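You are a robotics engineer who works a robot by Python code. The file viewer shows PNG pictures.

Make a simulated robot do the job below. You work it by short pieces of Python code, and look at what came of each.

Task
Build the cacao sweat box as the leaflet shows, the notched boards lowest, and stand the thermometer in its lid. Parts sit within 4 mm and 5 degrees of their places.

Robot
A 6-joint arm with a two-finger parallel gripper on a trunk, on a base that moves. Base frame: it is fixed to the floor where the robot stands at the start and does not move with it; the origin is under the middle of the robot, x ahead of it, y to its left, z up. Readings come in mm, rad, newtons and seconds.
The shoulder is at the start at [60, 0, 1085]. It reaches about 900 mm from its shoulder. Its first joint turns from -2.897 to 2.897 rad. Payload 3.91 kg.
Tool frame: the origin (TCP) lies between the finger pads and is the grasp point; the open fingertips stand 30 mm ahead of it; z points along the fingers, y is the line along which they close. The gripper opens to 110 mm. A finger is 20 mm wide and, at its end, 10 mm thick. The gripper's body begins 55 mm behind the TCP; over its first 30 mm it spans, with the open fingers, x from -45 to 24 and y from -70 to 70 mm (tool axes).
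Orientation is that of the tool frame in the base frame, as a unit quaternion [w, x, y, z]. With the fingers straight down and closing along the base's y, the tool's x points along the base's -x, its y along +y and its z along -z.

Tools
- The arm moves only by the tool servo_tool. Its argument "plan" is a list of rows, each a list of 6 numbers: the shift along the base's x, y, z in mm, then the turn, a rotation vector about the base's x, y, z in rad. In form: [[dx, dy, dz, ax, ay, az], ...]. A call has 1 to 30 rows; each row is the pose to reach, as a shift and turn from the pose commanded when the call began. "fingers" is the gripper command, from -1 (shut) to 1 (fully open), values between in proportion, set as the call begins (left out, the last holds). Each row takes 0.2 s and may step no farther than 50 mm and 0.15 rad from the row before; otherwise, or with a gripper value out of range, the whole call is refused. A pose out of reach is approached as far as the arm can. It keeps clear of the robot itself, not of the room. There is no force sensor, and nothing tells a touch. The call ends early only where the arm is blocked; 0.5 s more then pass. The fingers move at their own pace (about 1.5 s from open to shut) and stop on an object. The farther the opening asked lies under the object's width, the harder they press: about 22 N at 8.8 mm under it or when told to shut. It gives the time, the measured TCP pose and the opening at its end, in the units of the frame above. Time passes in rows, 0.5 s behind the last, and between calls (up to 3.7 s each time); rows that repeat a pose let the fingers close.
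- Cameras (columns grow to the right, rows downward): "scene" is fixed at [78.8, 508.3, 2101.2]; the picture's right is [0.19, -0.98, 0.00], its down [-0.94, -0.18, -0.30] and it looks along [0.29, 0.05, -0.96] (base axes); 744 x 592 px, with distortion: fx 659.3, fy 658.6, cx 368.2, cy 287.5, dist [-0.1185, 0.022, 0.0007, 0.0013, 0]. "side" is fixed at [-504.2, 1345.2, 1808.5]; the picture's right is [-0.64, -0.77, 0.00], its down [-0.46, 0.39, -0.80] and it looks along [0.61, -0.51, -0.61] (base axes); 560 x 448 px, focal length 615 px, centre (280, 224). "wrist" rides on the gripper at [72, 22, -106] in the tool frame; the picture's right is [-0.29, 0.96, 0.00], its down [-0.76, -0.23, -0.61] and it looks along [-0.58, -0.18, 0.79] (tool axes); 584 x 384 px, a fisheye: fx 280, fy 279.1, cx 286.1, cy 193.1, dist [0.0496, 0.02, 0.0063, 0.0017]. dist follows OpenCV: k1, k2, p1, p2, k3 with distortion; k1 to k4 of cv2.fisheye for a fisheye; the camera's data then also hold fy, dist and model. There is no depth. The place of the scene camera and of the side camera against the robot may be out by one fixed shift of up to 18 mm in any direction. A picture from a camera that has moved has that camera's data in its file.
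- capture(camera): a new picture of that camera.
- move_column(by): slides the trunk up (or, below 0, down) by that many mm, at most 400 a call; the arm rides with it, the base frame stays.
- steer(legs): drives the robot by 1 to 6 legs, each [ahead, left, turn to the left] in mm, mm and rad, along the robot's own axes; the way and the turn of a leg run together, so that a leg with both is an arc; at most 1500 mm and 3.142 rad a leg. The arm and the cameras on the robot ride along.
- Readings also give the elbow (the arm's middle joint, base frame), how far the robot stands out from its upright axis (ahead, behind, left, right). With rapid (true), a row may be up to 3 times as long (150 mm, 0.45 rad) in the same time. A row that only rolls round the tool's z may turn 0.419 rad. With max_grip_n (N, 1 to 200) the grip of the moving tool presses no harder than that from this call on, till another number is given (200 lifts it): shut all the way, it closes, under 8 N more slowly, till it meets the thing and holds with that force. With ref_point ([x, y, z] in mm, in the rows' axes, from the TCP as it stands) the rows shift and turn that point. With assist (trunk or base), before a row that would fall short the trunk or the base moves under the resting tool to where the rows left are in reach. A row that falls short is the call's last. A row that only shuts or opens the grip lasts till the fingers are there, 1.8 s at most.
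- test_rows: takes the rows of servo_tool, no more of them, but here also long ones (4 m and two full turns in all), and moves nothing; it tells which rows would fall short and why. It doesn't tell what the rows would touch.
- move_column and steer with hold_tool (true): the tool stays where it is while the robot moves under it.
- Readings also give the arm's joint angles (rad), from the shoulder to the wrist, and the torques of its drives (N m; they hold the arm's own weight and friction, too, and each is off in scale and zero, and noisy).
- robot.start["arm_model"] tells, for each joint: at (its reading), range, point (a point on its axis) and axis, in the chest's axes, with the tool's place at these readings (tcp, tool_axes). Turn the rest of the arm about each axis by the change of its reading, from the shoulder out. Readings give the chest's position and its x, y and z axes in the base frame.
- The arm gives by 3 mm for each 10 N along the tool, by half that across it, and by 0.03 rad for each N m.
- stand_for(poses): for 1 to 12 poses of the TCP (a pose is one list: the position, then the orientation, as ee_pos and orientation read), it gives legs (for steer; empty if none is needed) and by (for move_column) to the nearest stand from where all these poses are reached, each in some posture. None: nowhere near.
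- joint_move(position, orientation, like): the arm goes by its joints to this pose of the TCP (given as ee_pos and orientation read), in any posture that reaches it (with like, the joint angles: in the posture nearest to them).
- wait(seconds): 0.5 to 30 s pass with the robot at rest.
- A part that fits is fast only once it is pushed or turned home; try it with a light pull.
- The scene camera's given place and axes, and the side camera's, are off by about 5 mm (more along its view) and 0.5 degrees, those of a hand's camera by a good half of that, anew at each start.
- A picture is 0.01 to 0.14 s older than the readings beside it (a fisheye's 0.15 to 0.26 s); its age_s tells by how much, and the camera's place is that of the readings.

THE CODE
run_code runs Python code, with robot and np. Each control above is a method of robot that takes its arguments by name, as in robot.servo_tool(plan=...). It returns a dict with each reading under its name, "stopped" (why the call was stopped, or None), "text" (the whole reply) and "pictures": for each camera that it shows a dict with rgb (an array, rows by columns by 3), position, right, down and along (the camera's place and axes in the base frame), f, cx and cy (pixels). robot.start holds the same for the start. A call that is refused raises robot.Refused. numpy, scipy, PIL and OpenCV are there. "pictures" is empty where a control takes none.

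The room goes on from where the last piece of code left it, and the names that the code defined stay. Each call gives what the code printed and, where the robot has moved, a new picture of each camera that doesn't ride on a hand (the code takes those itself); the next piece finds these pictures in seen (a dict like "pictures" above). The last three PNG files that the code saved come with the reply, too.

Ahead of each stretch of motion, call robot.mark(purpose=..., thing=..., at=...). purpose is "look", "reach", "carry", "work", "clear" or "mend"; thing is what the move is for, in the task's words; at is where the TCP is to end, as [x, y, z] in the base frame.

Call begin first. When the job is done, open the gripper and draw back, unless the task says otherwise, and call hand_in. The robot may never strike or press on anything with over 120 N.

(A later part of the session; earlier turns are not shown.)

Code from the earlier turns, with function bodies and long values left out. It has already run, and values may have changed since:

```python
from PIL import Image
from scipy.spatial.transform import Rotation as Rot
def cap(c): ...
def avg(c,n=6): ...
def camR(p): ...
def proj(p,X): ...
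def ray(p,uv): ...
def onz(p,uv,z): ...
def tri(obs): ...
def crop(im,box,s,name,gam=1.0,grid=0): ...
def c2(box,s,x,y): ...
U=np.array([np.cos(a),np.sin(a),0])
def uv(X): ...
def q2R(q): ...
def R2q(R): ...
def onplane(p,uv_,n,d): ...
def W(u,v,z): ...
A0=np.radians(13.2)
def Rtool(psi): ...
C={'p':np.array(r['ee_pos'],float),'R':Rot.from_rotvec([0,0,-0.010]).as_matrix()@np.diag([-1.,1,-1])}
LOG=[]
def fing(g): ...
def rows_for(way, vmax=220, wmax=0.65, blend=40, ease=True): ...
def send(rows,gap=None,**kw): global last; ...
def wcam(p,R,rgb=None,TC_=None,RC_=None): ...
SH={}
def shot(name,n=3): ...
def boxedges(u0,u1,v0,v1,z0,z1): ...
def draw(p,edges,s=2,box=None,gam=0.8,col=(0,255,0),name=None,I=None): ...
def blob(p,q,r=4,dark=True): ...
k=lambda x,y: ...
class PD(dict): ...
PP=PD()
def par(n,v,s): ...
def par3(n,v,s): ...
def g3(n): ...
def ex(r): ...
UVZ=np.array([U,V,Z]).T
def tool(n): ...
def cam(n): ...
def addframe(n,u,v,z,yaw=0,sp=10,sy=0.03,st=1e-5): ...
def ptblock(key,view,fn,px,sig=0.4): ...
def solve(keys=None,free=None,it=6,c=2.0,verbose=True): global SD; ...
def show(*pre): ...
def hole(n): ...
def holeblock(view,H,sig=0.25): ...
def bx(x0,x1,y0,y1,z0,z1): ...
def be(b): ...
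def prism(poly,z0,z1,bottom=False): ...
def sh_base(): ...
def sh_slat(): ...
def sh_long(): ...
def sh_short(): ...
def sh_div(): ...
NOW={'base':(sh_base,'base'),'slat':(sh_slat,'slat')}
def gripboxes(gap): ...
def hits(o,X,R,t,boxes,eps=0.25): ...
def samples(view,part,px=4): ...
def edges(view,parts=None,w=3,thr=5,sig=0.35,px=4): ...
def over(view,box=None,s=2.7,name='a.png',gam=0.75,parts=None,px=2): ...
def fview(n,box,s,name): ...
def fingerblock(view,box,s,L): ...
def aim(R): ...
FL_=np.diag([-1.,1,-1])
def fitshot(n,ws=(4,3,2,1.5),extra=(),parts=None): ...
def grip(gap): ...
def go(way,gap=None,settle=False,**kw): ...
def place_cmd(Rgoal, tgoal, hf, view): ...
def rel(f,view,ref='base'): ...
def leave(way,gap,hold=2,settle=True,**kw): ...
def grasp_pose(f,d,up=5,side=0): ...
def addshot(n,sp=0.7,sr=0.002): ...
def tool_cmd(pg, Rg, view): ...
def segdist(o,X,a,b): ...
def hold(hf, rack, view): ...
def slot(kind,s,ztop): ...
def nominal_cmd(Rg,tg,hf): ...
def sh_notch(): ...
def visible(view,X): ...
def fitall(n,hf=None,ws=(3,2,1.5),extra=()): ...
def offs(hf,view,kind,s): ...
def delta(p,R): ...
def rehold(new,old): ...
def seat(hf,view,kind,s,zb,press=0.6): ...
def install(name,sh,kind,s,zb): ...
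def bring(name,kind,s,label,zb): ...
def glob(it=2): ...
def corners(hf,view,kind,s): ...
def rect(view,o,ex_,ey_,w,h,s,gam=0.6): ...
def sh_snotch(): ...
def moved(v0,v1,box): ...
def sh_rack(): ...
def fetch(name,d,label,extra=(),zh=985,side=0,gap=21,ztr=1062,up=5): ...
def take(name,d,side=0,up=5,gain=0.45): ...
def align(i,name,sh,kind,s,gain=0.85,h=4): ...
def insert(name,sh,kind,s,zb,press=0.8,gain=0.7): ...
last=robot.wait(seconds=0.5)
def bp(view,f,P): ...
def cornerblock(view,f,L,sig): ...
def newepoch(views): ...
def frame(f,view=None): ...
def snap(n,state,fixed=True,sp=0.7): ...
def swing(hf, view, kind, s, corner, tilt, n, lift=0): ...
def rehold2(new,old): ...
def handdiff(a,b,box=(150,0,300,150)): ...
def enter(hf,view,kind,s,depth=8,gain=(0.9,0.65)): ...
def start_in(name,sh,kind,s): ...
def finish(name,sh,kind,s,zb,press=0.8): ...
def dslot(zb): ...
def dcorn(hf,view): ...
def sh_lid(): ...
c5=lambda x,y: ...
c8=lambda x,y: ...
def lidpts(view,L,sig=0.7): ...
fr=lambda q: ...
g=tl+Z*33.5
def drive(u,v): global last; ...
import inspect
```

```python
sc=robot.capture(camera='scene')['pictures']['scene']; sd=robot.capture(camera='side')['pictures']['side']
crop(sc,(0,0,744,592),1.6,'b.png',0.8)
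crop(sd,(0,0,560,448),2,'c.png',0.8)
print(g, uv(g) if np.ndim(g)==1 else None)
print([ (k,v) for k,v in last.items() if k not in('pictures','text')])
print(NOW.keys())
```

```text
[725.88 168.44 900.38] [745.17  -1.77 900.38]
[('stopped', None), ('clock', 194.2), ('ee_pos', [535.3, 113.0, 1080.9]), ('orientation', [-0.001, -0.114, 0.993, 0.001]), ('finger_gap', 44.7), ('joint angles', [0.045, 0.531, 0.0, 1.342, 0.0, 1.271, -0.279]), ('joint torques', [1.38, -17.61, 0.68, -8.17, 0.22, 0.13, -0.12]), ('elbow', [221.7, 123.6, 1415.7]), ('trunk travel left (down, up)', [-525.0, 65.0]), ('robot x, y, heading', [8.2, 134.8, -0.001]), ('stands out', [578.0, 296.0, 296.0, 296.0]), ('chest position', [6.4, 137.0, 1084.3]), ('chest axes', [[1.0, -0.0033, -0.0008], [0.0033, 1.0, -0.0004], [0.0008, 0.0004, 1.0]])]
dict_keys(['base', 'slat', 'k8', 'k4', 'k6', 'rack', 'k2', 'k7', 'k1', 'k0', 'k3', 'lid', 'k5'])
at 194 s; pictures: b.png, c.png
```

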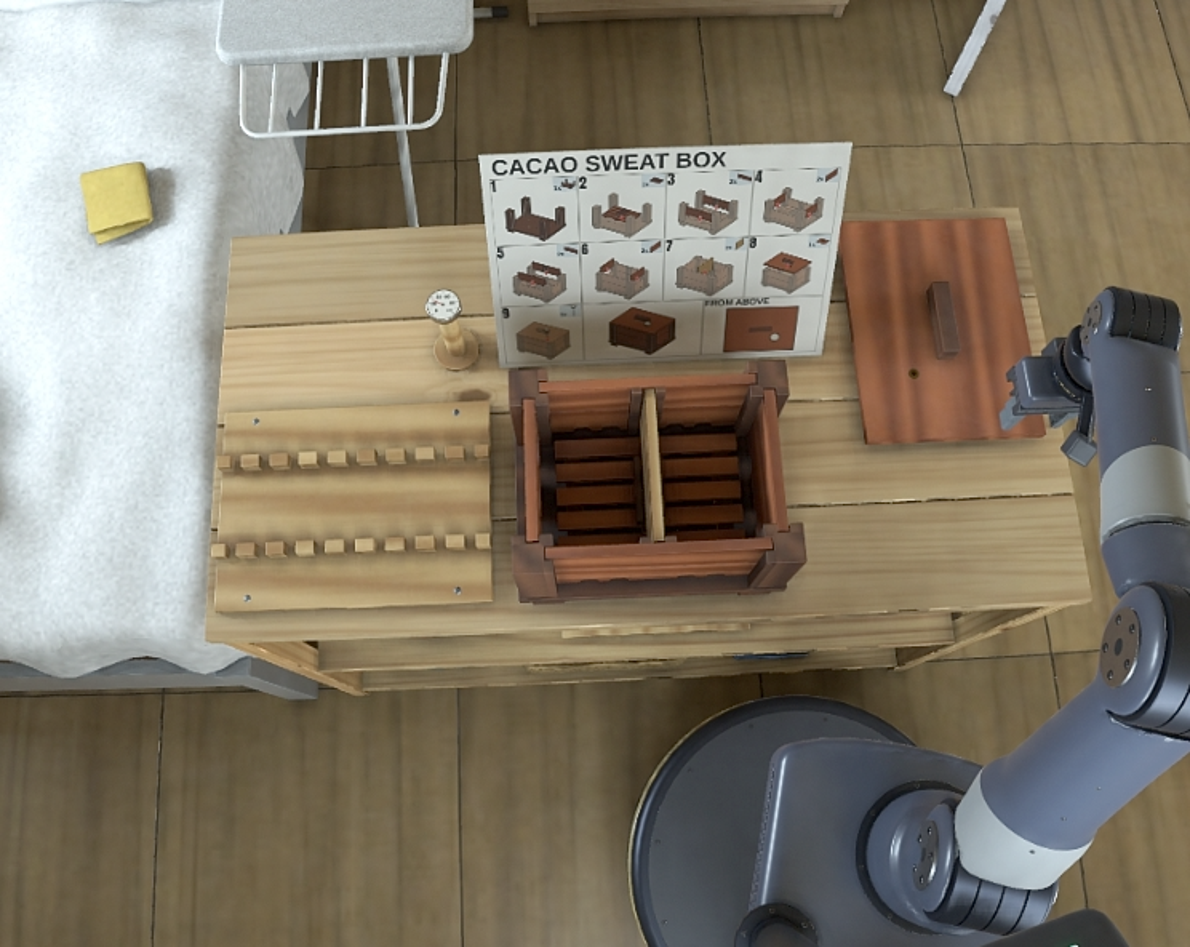

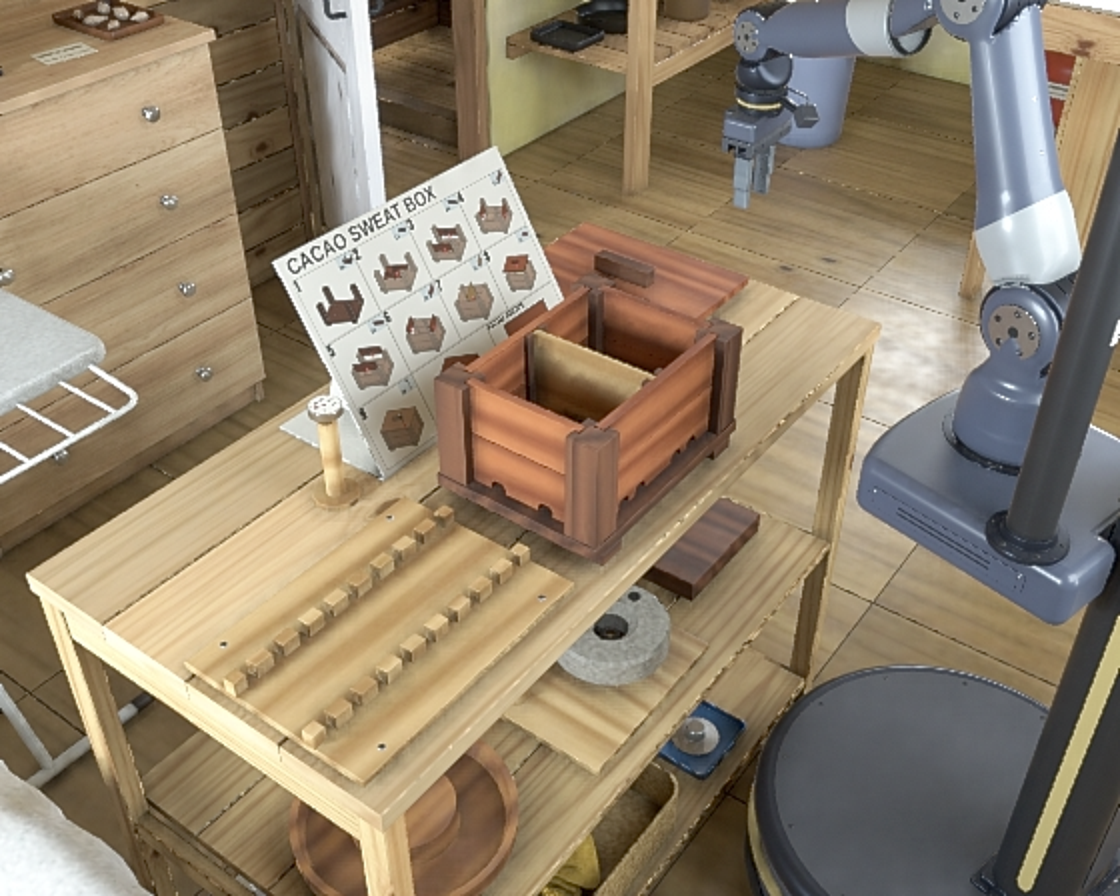

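```python
Rl,tl=frame('lid'); yl=np.arctan2(Rl[1,0],Rl[0,0]); Rg=ex([0,0,yl])@FL_
print(uv(tl),(yl-A0)*1000, Rot.from_matrix(Rg@Rtool(0).T).as_rotvec()*1000)
g=tl+np.array([0,0,33.5])
way=[(g+np.array([0,0,75])-8*U,Rg,60),(g,Rg)]
rows=rows_for(way); print(len(rows))
print(robot.test_rows(plan=rows.tolist())['text'])
pl=[delta(g,Rg),delta(g+[0,0,50],Rg),delta(W(590,60,1095),Rtool(np.radians(35))),delta(W(527,397,1095),Rtool(np.radians(90))),delta(W(527,397,1062),Rtool(np.radians(90)))]
print(robot.test_rows(plan=np.array(pl).tolist())['text'])
print({k:round(PP[k],2) for k in PP if k.startswith('Q')})
print(robot.start['arm_model'])
```

```text
[745.17  -1.77 866.88] -3.759590497866366 [ 0.    0.   -3.76]
9
every row is in reach
every row is in reach
{'Qa': np.float64(157.03), 'Qb': np.float64(116.81), 'Qt': np.float64(13.21), 'Qhl': np.float64(49.35), 'Qhw': np.float64(11.01), 'Qhh': np.float64(26.31), 'Qx': np.float64(-67.97), 'Qy': np.float64(44.43)}
{'at': [-1.67098, 0.47613, 0.0, 1.19747, -0.00017, 1.46747, 1.67098], 'range': [[-2.86234, 2.86234], [-1.46608, 2.05949], [0.0, 0.0], [0.03491, 2.6529], [-2.86234, 2.86234], [-2.00713, 2.00713], [-3.00197, 3.00197]], 'point': [[60.4, -1.4, -165.5], [60.4, -1.6, 0.1], [55.5, 48.1, 97.3], [46.5, 137.4, 337.6], [36.1, 240.8, 296.9], [13.4, 467.0, 273.8], [13.4, 467.1, 203.8]], 'axis': [[-0.0004, 0.0015, -1.0], [-0.995, -0.0999, 0.0002], [0.0, 0.0, 0.0], [-0.995, -0.0999, 0.0002], [-0.0995, 0.9899, -0.1011], [-0.995, -0.1, 0.0001], [-0.0003, 0.002, -1.0]], 'slides': [False, False, False, False, False, False, False], 'tcp': [13.3, 467.4, 68.8], 'tool_axes': [[-1.0, 0.0, 0.0003], [0.0, 1.0, 0.002], [-0.0003, 0.002, -1.0]]}
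at 194 s; pictures: scene, side
```

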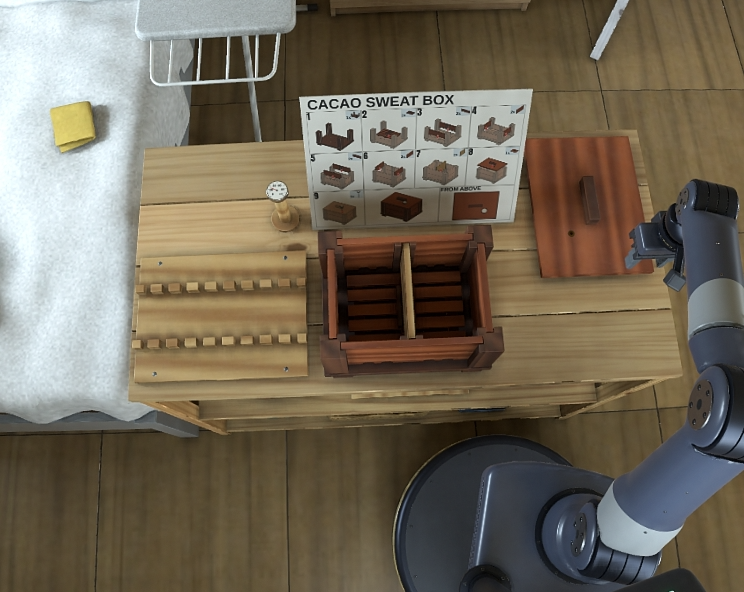

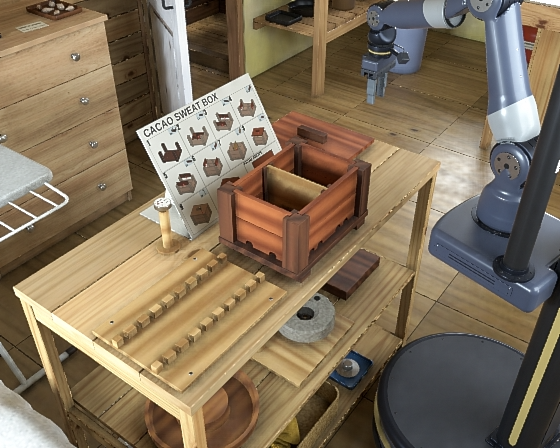

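```python
robot.mark(purpose='reach',thing='lid',at=g.tolist())
go(way,settle=True)
snap('q2',NOW); fitall('q2')
R,p=tool('q2'); print('tool',uv(p),Rot.from_matrix(R@Rtool(0).T).as_rotvec()*1000)
print('tool in lid',Rl.T@(p-tl))
over('q2',(0,0,584,300),2.2,'a.png')
```

```text
t 197.0 cmd uvz [745.17  -1.77 900.38] read-cmd [-0.44  1.09  1.82] mrad [2.45 3.74 1.98] gap 44.7 stopped None
q2 cam-cmd [-2.79  1.17  1.82] rot mrad [-0.38  4.32  4.39]
n 215 median|r| 0.23
q2_p0=0.71(0.16)  q2_p1=-0.06(0.07)  q2_p2=0.69(0.10)  q2_r0=2.24(0.81)  q2_r1=4.03(1.39)  q2_r2=3.74(1.23)
tool [745.88  -1.83 901.07] [ 1.25  4.44 -0.01]
tool in lid [ 0.71 -0.06 34.19]
at 197 s; pictures: scene, side, a.png
```

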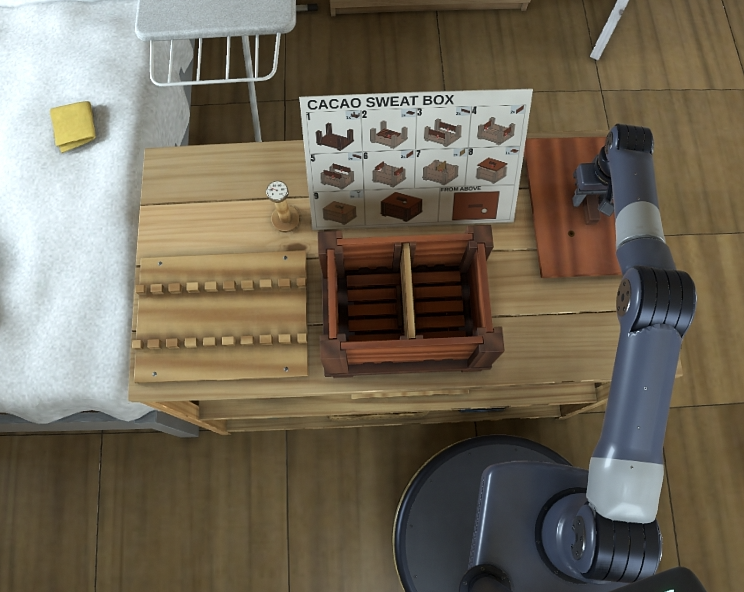

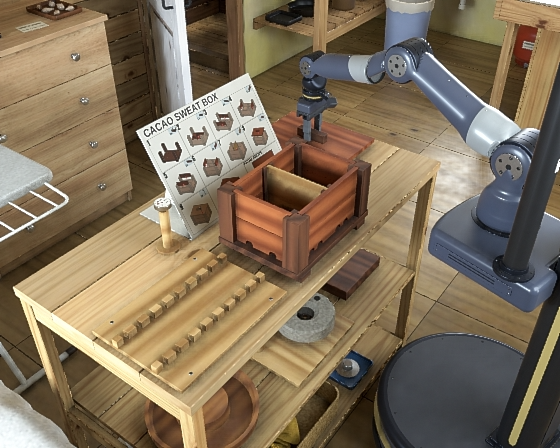

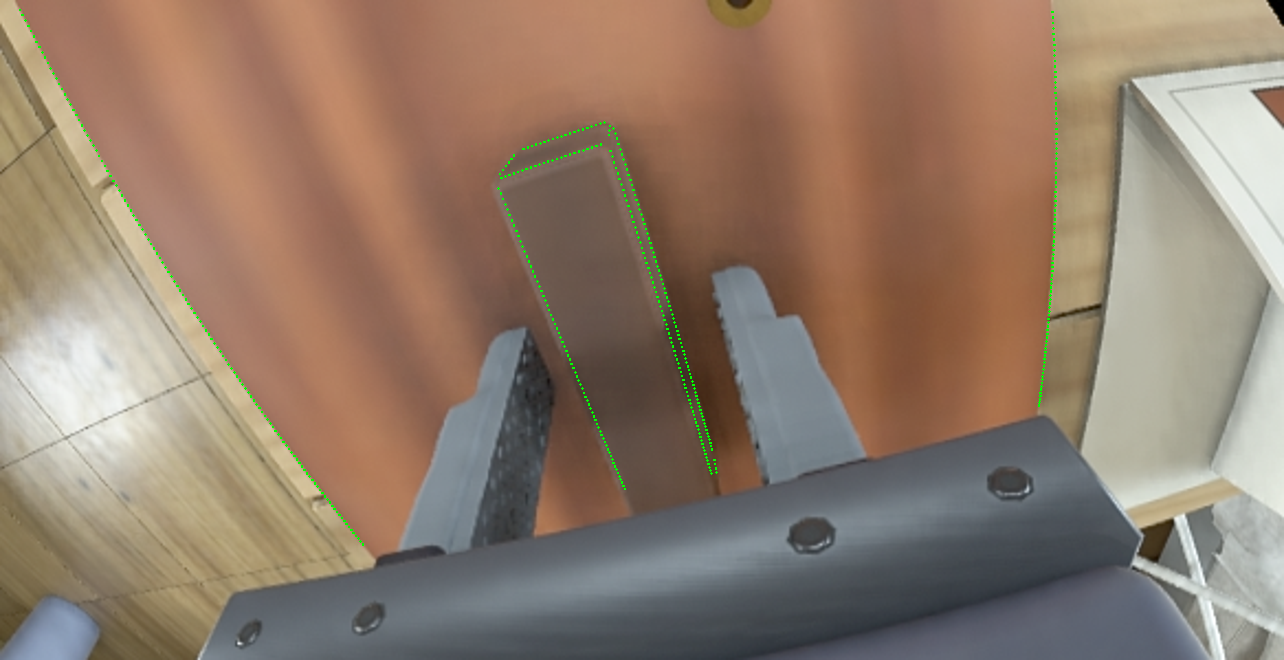

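```python
c=cam('q2'); crop(c,(310,0,370,30),14,'b.png',0.8,grid=10)
Xs=onz(c,np.array([[707/2.2-.5,0],[772/2.2-.5,0],[739/2.2-.5,27/2.2-.5],[727/2.2-.5,0],[752/2.2-.5,0],[739/2.2-.5,9/2.2-.5]]),tl[2]); print((Xs-tl)@Rl)
grip(0)
snap('q3',NOW); fitall('q3')
R,p=tool('q3'); print('tool',uv(p),Rot.from_matrix(R@Rtool(0).T).as_rotvec()*1000)
print('tool in lid',Rl.T@(p-tl))
over('q3',(0,0,584,300),2.2,'a.png')
```

```text
[[-68.42  37.79   0.  ]
 [-65.21  51.05   0.  ]
 [-61.48  42.92   0.  ]
 [-67.39  41.82   0.  ]
 [-66.16  46.92   0.  ]
 [-65.18  43.85   0.  ]]
t 197.8 cmd uvz [745.17  -1.77 900.38] read-cmd [-0.29  0.85  2.12] mrad [-1.29  6.19  3.97] gap 23.8 stopped None
q3 cam-cmd [-2.42  0.98  2.22] rot mrad [-0.7   5.82  3.56]
n 183 median|r| 0.23
q3_p0=-0.04(0.16)  q3_p1=-0.20(0.11)  q3_p2=0.78(0.10)  q3_r0=-0.95(1.01)  q3_r1=5.85(1.38)  q3_r2=3.55(1.31)
tool [745.13  -1.97 901.17] [-2.27  5.48 -0.21]
tool in lid [-0.04 -0.2  34.28]
at 198 s; pictures: scene, side, b.png, a.png
```

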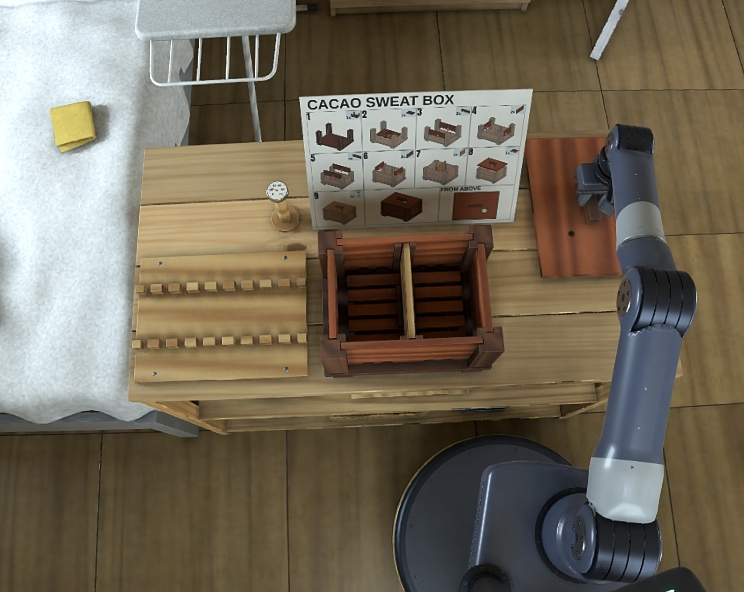

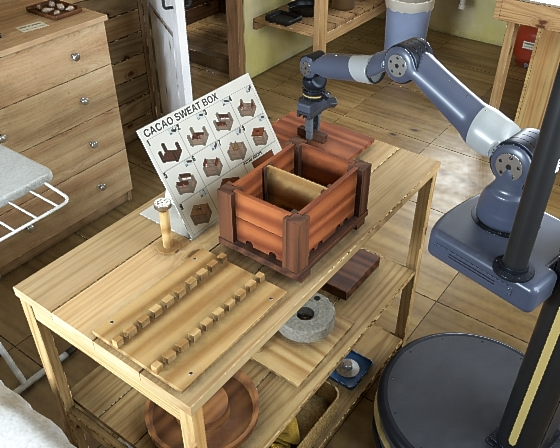

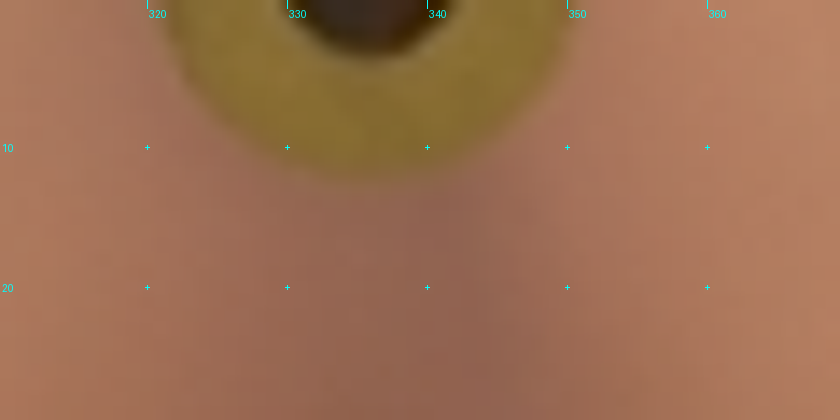

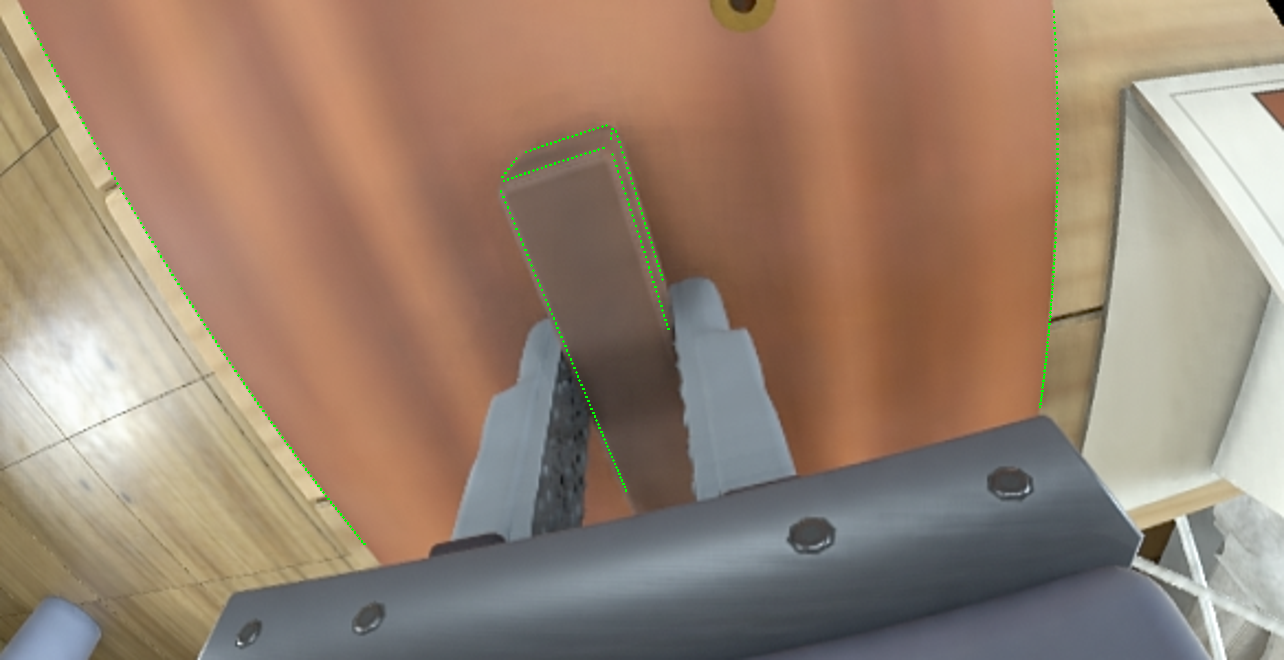

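```python
hold('hL','lid','q3')
Rb,tb=frame('base'); print('base',uv(tb),Rot.from_matrix(UVZ.T@Rb).as_rotvec()*1000, PP['BH'])
RLg=Rb@ex([0,0,np.pi/2]); tLg=tb+Rb@np.array([0,0,PP['BH']+12.5])
pc,Rc=nominal_cmd(RLg,tLg,'hL'); print('seat cmd',uv(pc),Rot.from_matrix(Rc@Rtool(np.pi/2).T).as_rotvec()*1000)
way=[(C['p']+[0,0,45],C['R'],30),(W(610,50,1095),Rtool(np.radians(30)),110),(W(535,300,1108),Rtool(np.radians(80)),60),(pc+[0,0,30],Rc)]
rows=rows_for(way); print(len(rows))
# clearance
xs=np.linspace(-157,157,17); ys=np.linspace(-117,117,13)
Pl=np.array([[x,y,z] for x in xs for y in ys for z in(-34,-58)])
from scipy.spatial import cKDTree
leaf=np.array([W(720+149*t,v,846+258*t) for t in np.linspace(0,1,40) for v in np.linspace(152,576,60)])
box=np.array([tb+Rb@[x,y,z] for x in np.linspace(-117,117,24) for y in np.linspace(-157,157,32) for z in np.linspace(-30,140,18)])
T1,T2=cKDTree(leaf),cKDTree(box)
for r in rows:
    p=C['p']+r[:3]; R=ex(r[3:])@C['R']@FL_; X=p+Pl@R.T
    print(uv(p).round(0),round(np.degrees(r[5])),round(T1.query(X)[0].min()),round(T2.query(X)[0].min()),'min u',round((X@U).min()))
print(robot.test_rows(plan=rows.tolist())['text'])
```

```text
hL [  0.24   0.23 -34.28] [ 0.97 -5.85 -3.55]
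base [527.28 397.12 876.58] [ 0.    0.   -3.38] 139.99069876090115
seat cmd [ 527.28  397.08 1063.35] [-5.7  -1.33 -3.38]
17
[745.  -2. 914.] 0 37 124 min u 588
[740.   0. 945.] 1 35 124 min u 581
[716.   9. 978.] 7 18 120 min u 547
[ 689.   20. 1008.] 13 3 107 min u 510
[ 661.   32. 1038.] 19 11 86 min u 475
[ 636.   50. 1063.] 26 41 51 min u 443
[ 615.   74. 1082.] 33 54 10 min u 419
[ 598.  103. 1093.] 40 48 19 min u 402
[ 585.  136. 1099.] 47 48 25 min u 392
[ 574.  171. 1101.] 54 64 27 min u 387
[ 563.  206. 1103.] 61 81 29 min u 385
[ 552.  242. 1105.] 69 101 30 min u 386
[ 542.  280. 1106.] 76 123 31 min u 389
[ 534.  321. 1104.] 82 141 29 min u 396
[ 530.  362. 1099.] 86 152 23 min u 403
[ 528.  388. 1095.] 89 157 19 min u 408
[ 527.  397. 1093.] 90 159 18 min u 410
every row is in reach
at 198 s; pictures: scene, side
```

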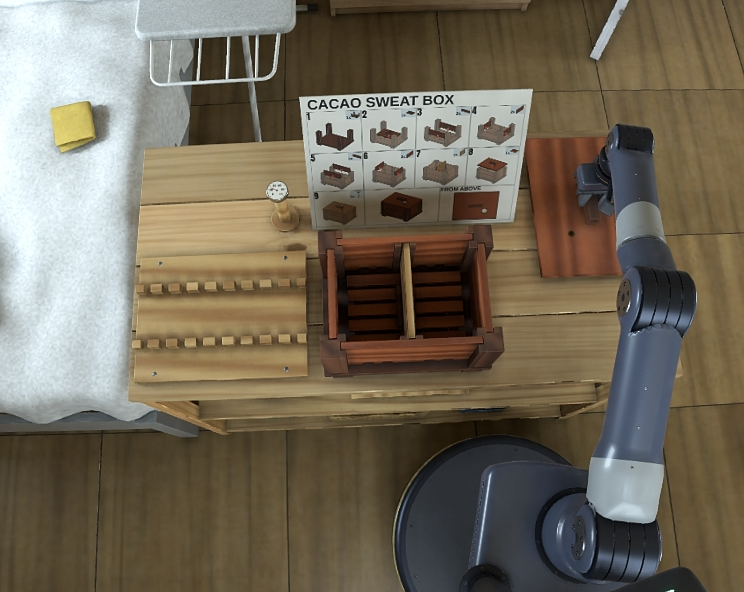

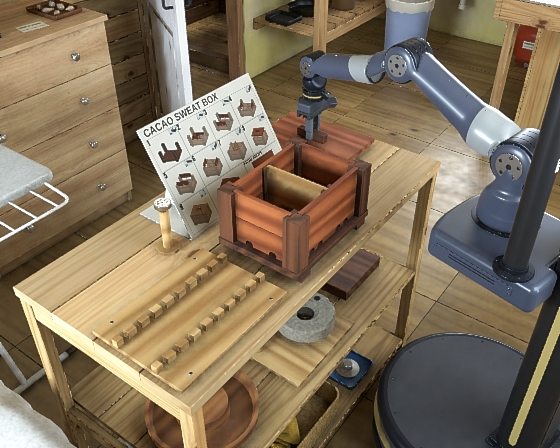

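```python
def clr(rows):
    for r in rows:
        p=C['p']+r[:3]; R=ex(r[3:])@C['R']@FL_; X=p+Pl@R.T
        print(uv(p).round(0),round(np.degrees(r[5])),round(T1.query(X)[0].min()),round(T2.query(X)[0].min()),'min u',round((X@U).min()))
way=[(C['p']+[0,0,45],C['R'],30),(W(625,-5,1105),Rtool(np.radians(6)),100),(W(535,270,1122),Rtool(np.radians(78)),70),(pc+[0,0,30],Rc)]
rows=rows_for(way); print(len(rows)); clr(rows)
print(robot.test_rows(plan=rows.tolist())['text'])
```

```text
20
[745.  -2. 914.] 0 37 124 min u 588
[741.  -2. 945.] 0 37 125 min u 584
[719.  -2. 980.] 1 36 127 min u 560
[ 694.   -3. 1014.] 3 34 128 min u 532
[ 669.   -2. 1047.] 4 26 126 min u 504
[ 642.    7. 1078.] 8 34 114 min u 471
[ 619.   28. 1100.] 15 71 86 min u 438
[ 606.   54. 1108.] 22 84 54 min u 417
[ 597.   81. 1110.] 29 80 36 min u 403
[ 588.  108. 1112.] 36 67 37 min u 392
[ 579.  134. 1114.] 43 58 39 min u 385
[ 571.  161. 1115.] 50 70 41 min u 380
[ 562.  188. 1117.] 57 84 42 min u 378
[ 553.  215. 1119.] 64 101 44 min u 378
[ 544.  244. 1120.] 71 119 45 min u 382
[ 537.  281. 1117.] 78 137 42 min u 389
[ 532.  322. 1110.] 83 148 35 min u 396
[ 529.  363. 1101.] 87 154 26 min u 403
[ 528.  388. 1095.] 89 158 20 min u 408
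[ 527.  397. 1093.] 90 159 18 min u 410
every row is in reach
at 198 s; pictures: scene, side
```

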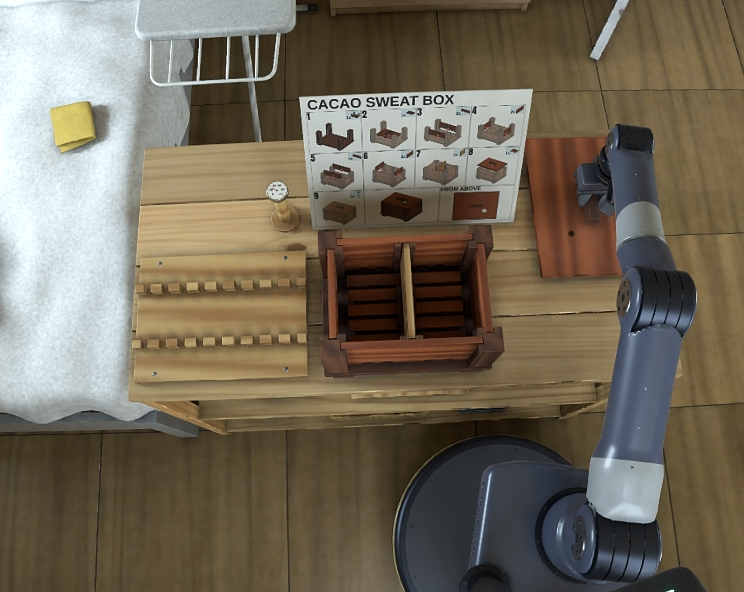

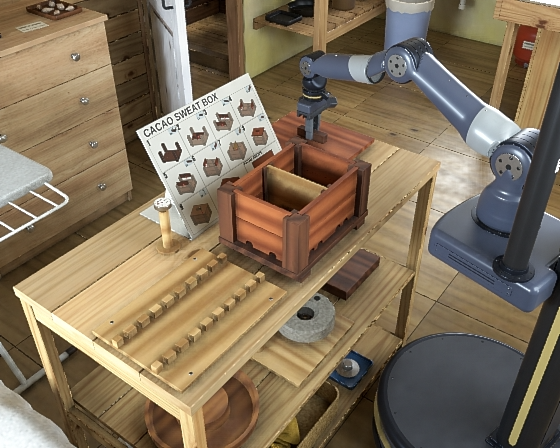

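```python
robot.mark(purpose='carry',thing='lid',at=pc.tolist())
go(way,settle=True)
HELD=dict(NOW); HELD['lid']=(sh_lid,'hL')
snap('q4',HELD); fitall('q4','hL',ws=(4,3,2,1.5))
print(rel('hL','q4'))
over('q4',(0,0,584,300),2.2,'a.png')
over('q4S',(290,190,540,400),4.5,'b.png',px=1.5)
over('q4D',(190,90,400,290),5,'c.png',px=1.5)
```

```text
t 202.3 cmd uvz [ 527.28  397.08 1093.35] read-cmd [-1.28 -0.73  2.15] mrad [ 3.37  3.11 -3.2 ] gap 23.8 stopped None
q4 cam-cmd [-0.81 -1.66  2.13] rot mrad [ 3.05  1.95 -4.34]
n 408 median|r| 0.4
q4_p0=-0.85(0.30)  q4_p1=-0.23(0.24)  q4_p2=0.16(0.31)  q4_r0=3.37(1.59)  q4_r1=0.80(1.66)  q4_r2=-3.65(1.50)
hL_t0=0.19(0.15)  hL_t1=-0.01(0.07)  hL_t2=-33.93(0.09)  hL_a0=3.24(0.92)  hL_a1=-6.71(1.51)  hL_a2=-3.12(1.24)
(array([ -0.87,  -0.17, 183.01]), array([   6.5 ,   -0.15, 1564.01]))
at 202 s; pictures: scene, side, a.png, b.png, c.png
```

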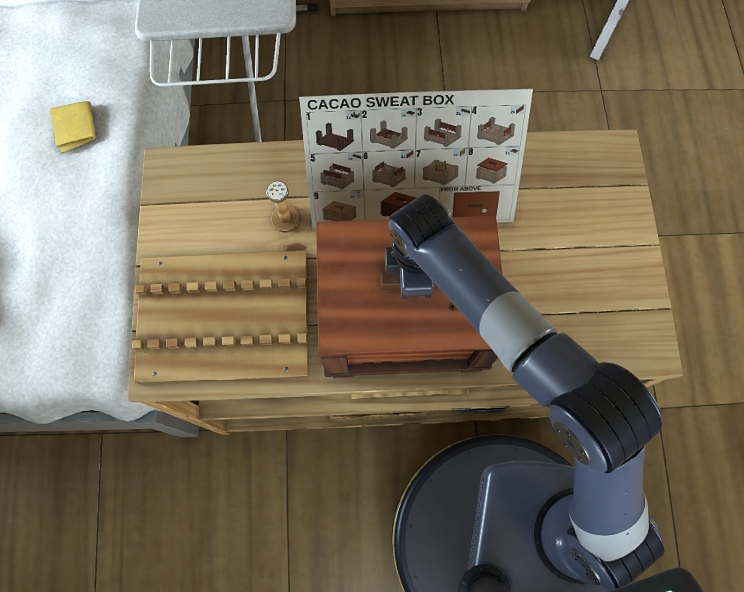

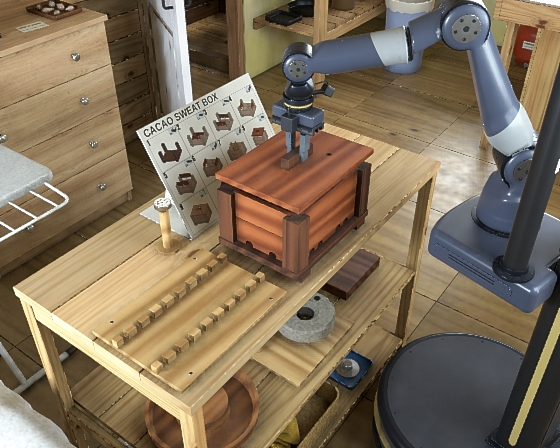

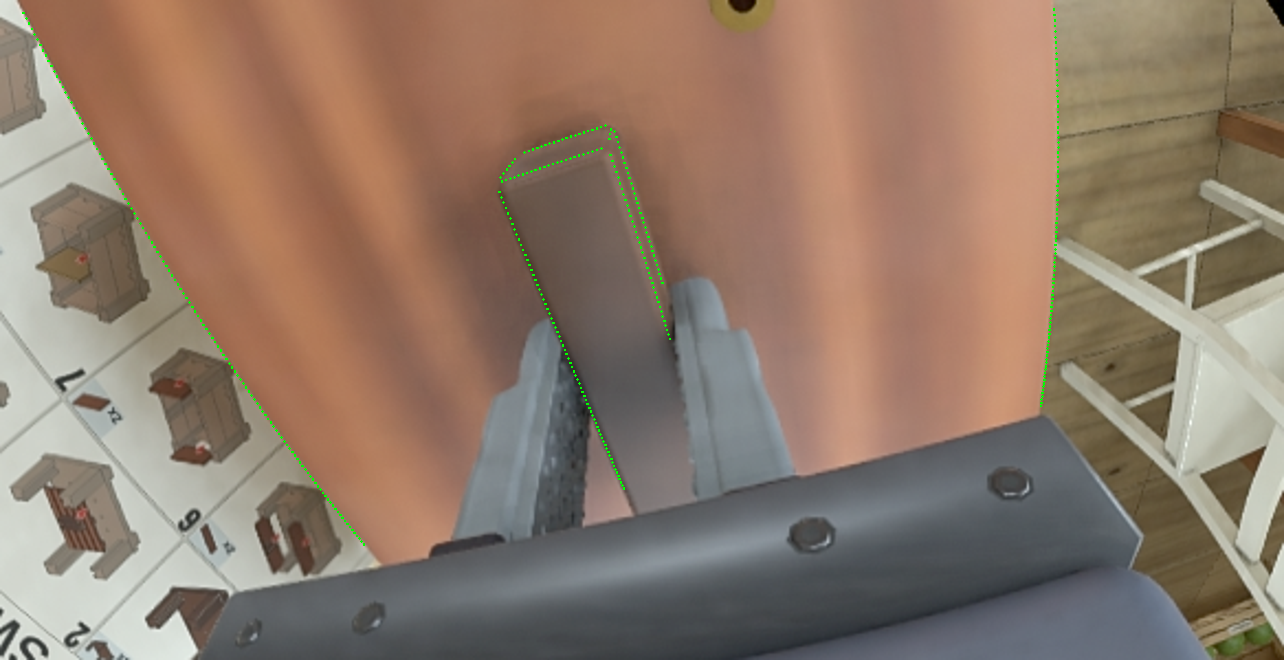

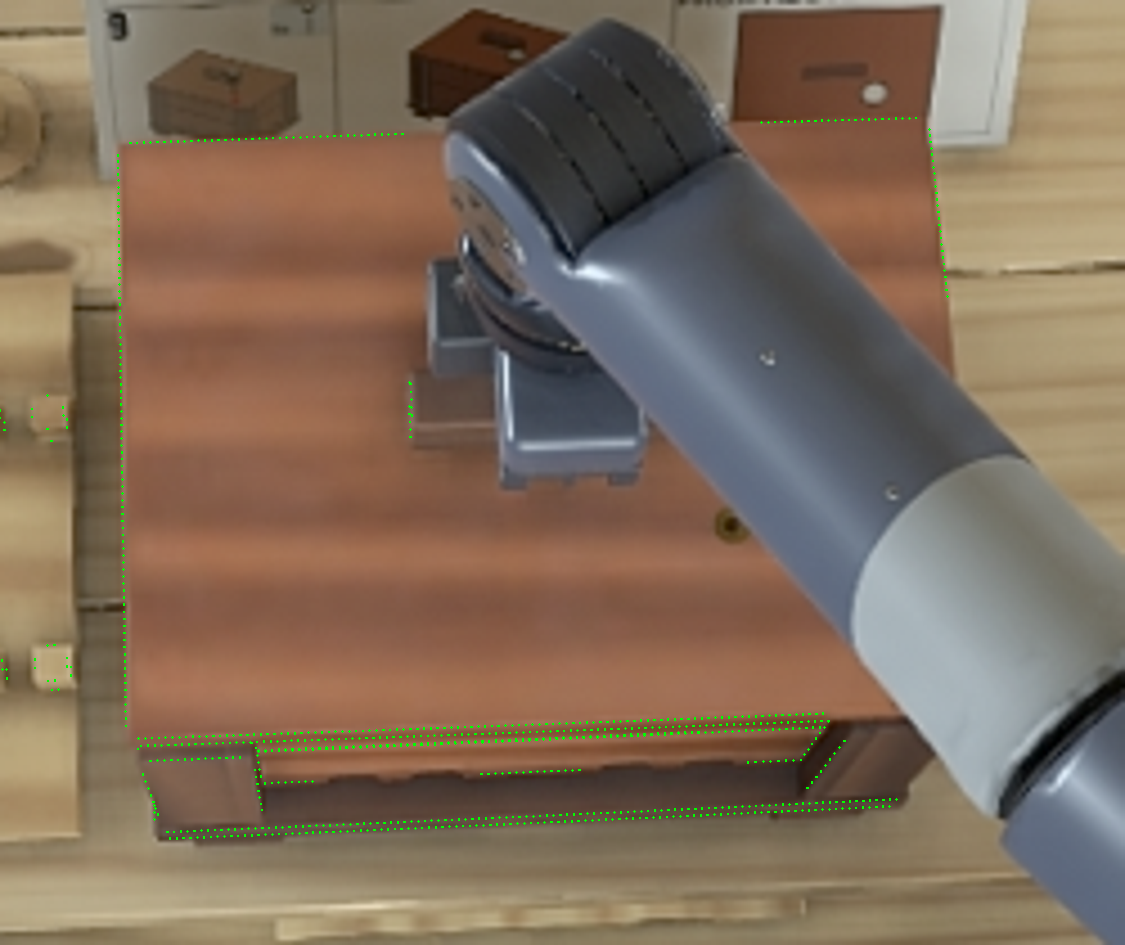

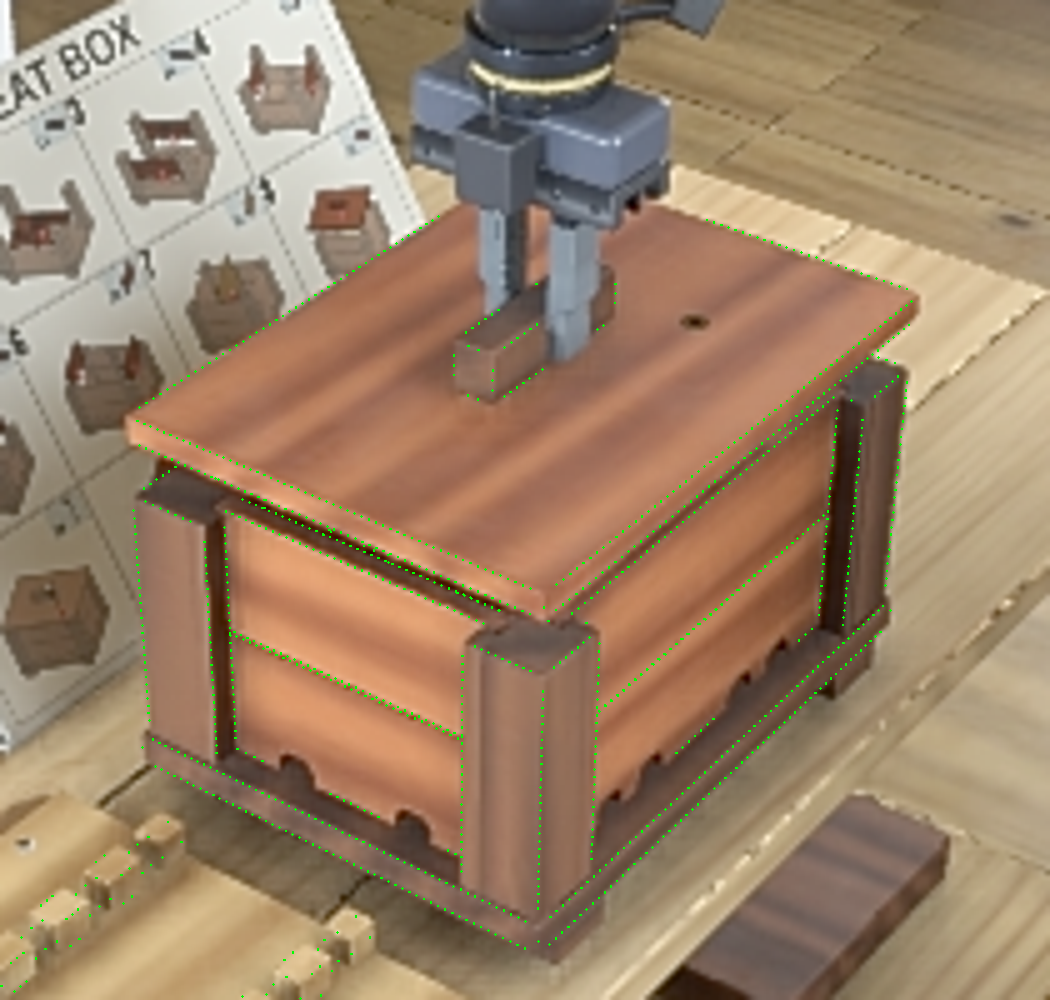

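```python
tLg=tb+Rb@np.array([0,0,PP['BH']+12.2])
p1,R1=place_cmd(RLg,tLg,'hL','q4'); d=delta(p1,R1); print(uv(d[:3]),uv(d[3:])*1000)
p1=C['p']+np.array([d[0]*.8,d[1]*.8,d[2]-0.8]); R1=ex(d[3:]*.8)@C['R']
robot.mark(purpose='carry',thing='lid',at=p1.tolist())
go([(p1+[0,0,19],R1,5),(p1,R1)],settle=True,vmax=45)
rehold('hL2','hL'); HELD['lid']=(sh_lid,'hL2')
snap('q5',HELD); fitall('q5','hL2',ws=(4,3,2,1.5))
print(rel('hL2','q5'))
over('q5',(0,0,584,300),2.2,'a.png')
over('q5S',(290,190,540,400),4.5,'b.png',px=2.5)
over('q5D',(190,90,400,290),5,'c.png',px=2.5)
```

```text
[  0.73   0.31 -30.81] [-4.25 -4.03  6.78]
t 204.0 cmd uvz [ 527.87  397.33 1061.74] read-cmd [0.68 0.69 5.36] mrad [-2.32  1.72 -1.44] gap 23.8 stopped None
q5 cam-cmd [-0.91  0.09  4.67] rot mrad [-2.59  2.25 -1.57]
n 414 median|r| 0.37
q5_p0=-0.49(0.30)  q5_p1=0.36(0.24)  q5_p2=2.38(0.32)  q5_r0=-1.38(1.63)  q5_r1=-0.13(1.67)  q5_r2=-1.22(1.51)
hL2_t0=0.19(0.16)  hL2_t1=-0.12(0.06)  hL2_t2=-33.86(0.10)  hL2_a0=5.66(0.90)  hL2_a1=-12.60(1.60)  hL2_a2=-2.61(1.27)
(array([  0.33,   0.4 , 153.68]), array([   3.36,    0.25, 1572.37]))
at 204 s; pictures: scene, side, a.png, b.png, c.png
```

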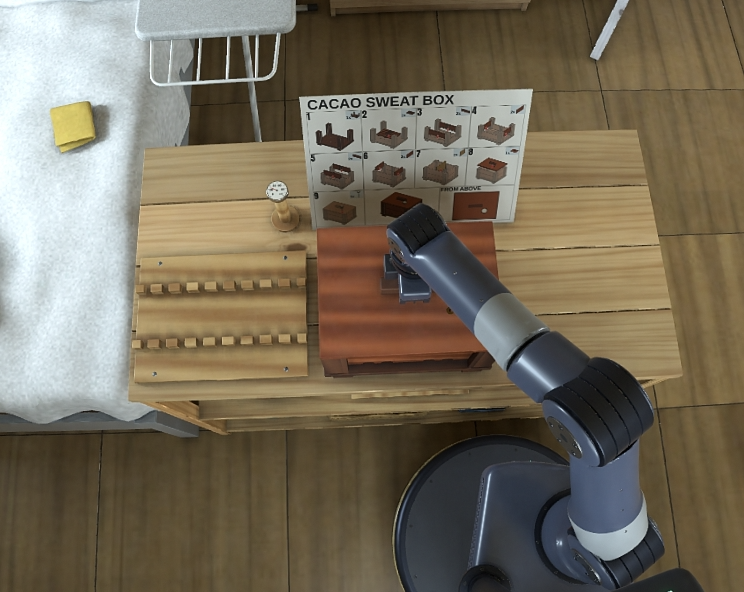

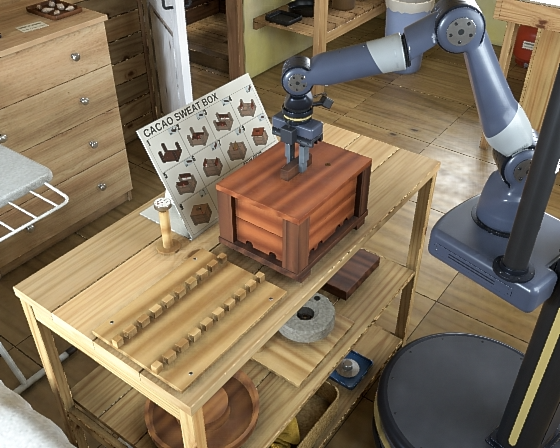

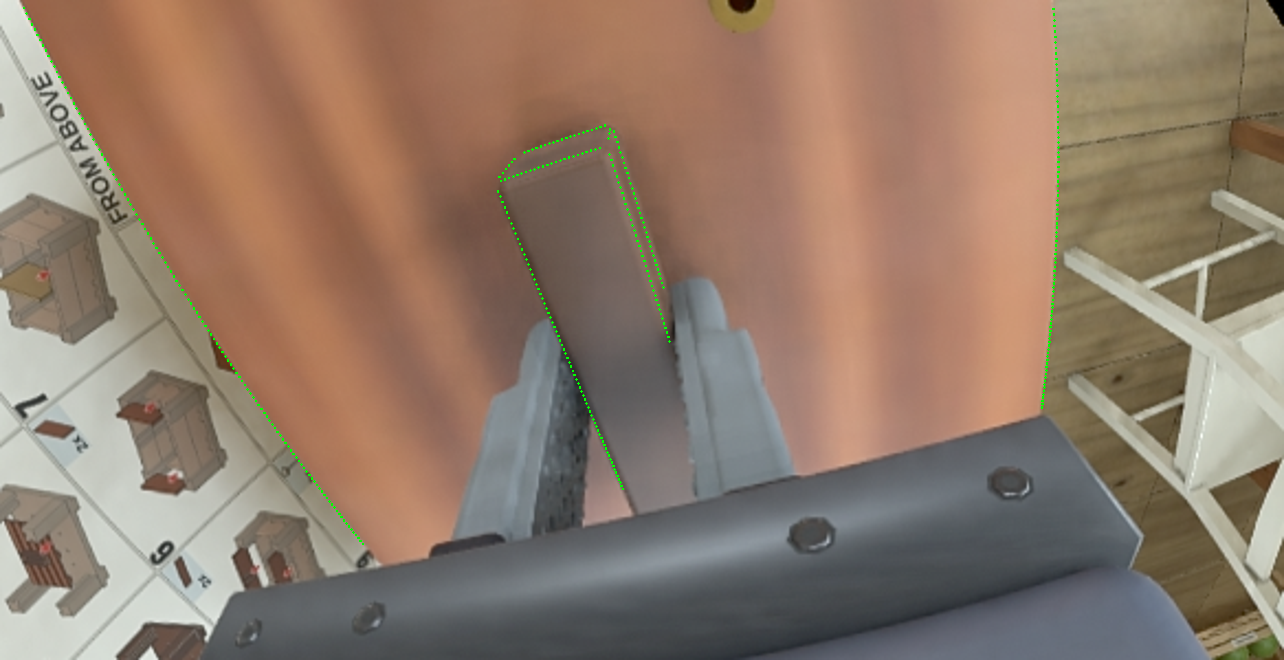

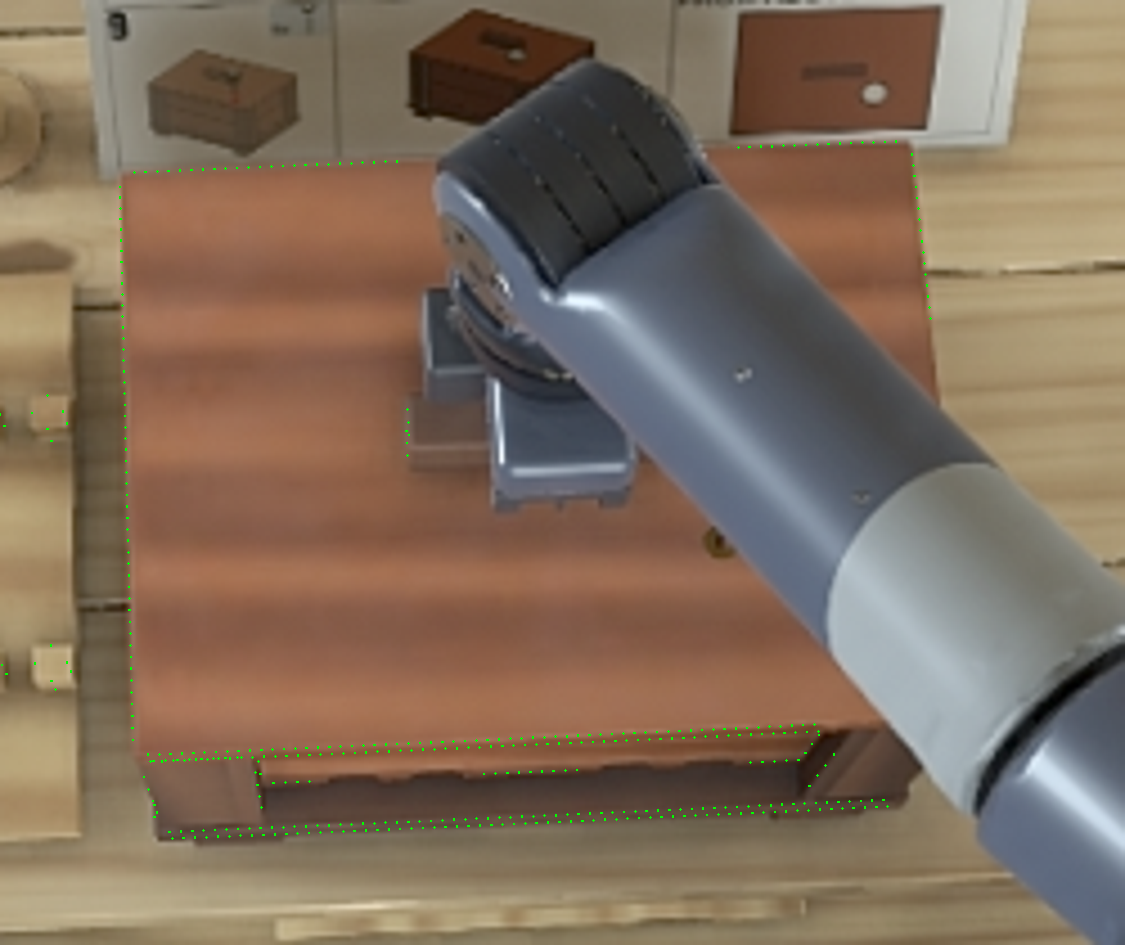

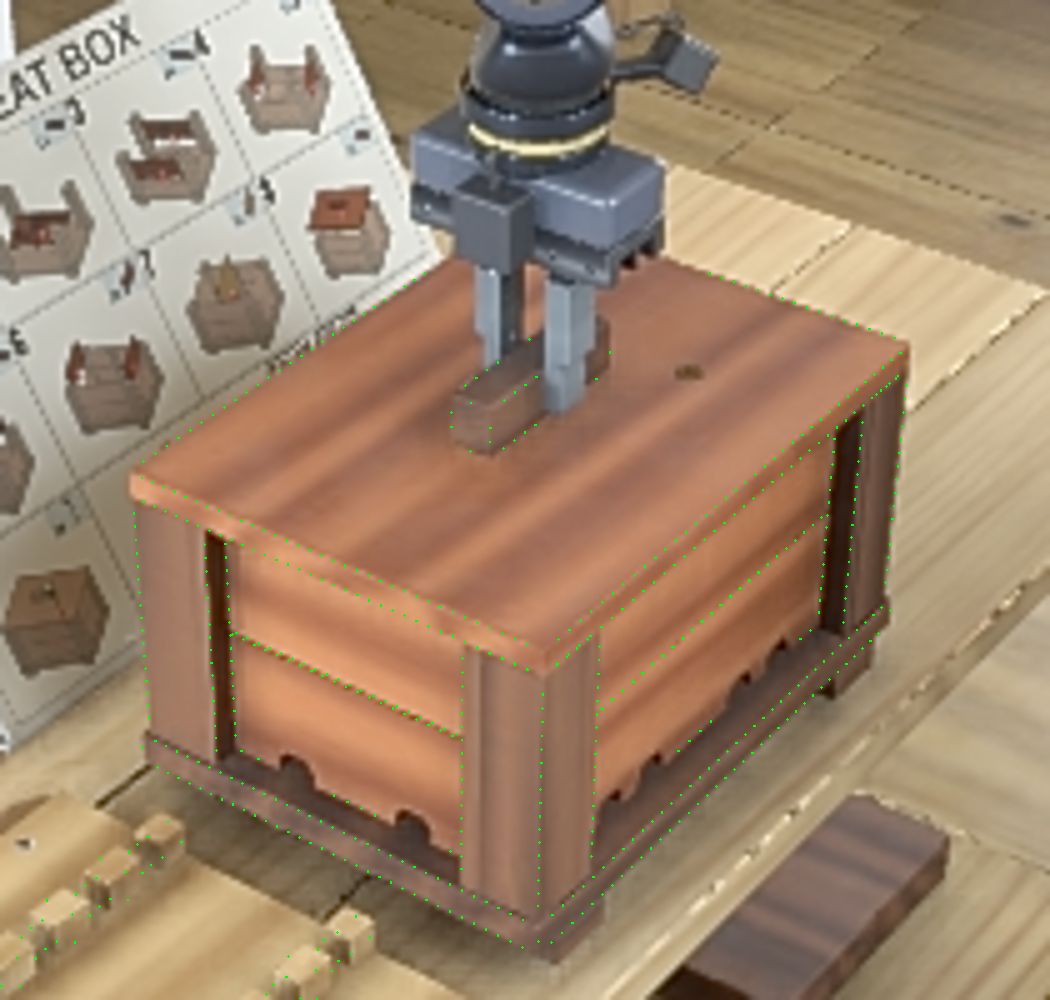

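```python
for L in LOG[-4:]: print(L['r']['clock'],L['r']['joint torques'],L['r']['joint angles'],L['r']['chest position'],uv(L['e']))
Image.fromarray(handdiff('q4','q5',(0,0,584,300))).resize((1168,768)).save('a.png')
c=cam('q5D'); crop(c,(205,170,320,240),10,'b.png',0.8); crop(c,(285,150,385,235),10,'c.png',0.8)
```

```text
197.0 [1.09, -27.85, 0.78, -7.67, 0.22, -0.02, -0.05] [-0.054, 1.286, 0.0, 0.522, 0.0, 1.335, -0.182] [6.5, 136.2, 1084.2] [-0.44  1.09  1.82]
197.8 [0.8, -27.84, 0.7, -7.79, 0.29, 0.19, -0.04] [-0.054, 1.288, 0.0, 0.518, 0.0, 1.339, -0.18] [6.5, 136.2, 1084.2] [-0.29  0.85  2.12]
202.3 [1.07, -22.91, 1.23, -11.38, 0.23, 0.16, 0.05] [-0.806, 0.632, 0.0, 1.136, 0.0, 1.375, -0.991] [5.9, 136.7, 1084.6] [-1.28 -0.73  2.15]
204.0 [-1.27, -20.11, 1.08, -8.69, 0.28, -0.23, -0.02] [-0.812, 0.661, 0.0, 1.18, -0.009, 1.302, -0.991] [5.7, 136.2, 1084.7] [0.68 0.69 5.36]
at 204 s; pictures: a.png, b.png, c.png
```

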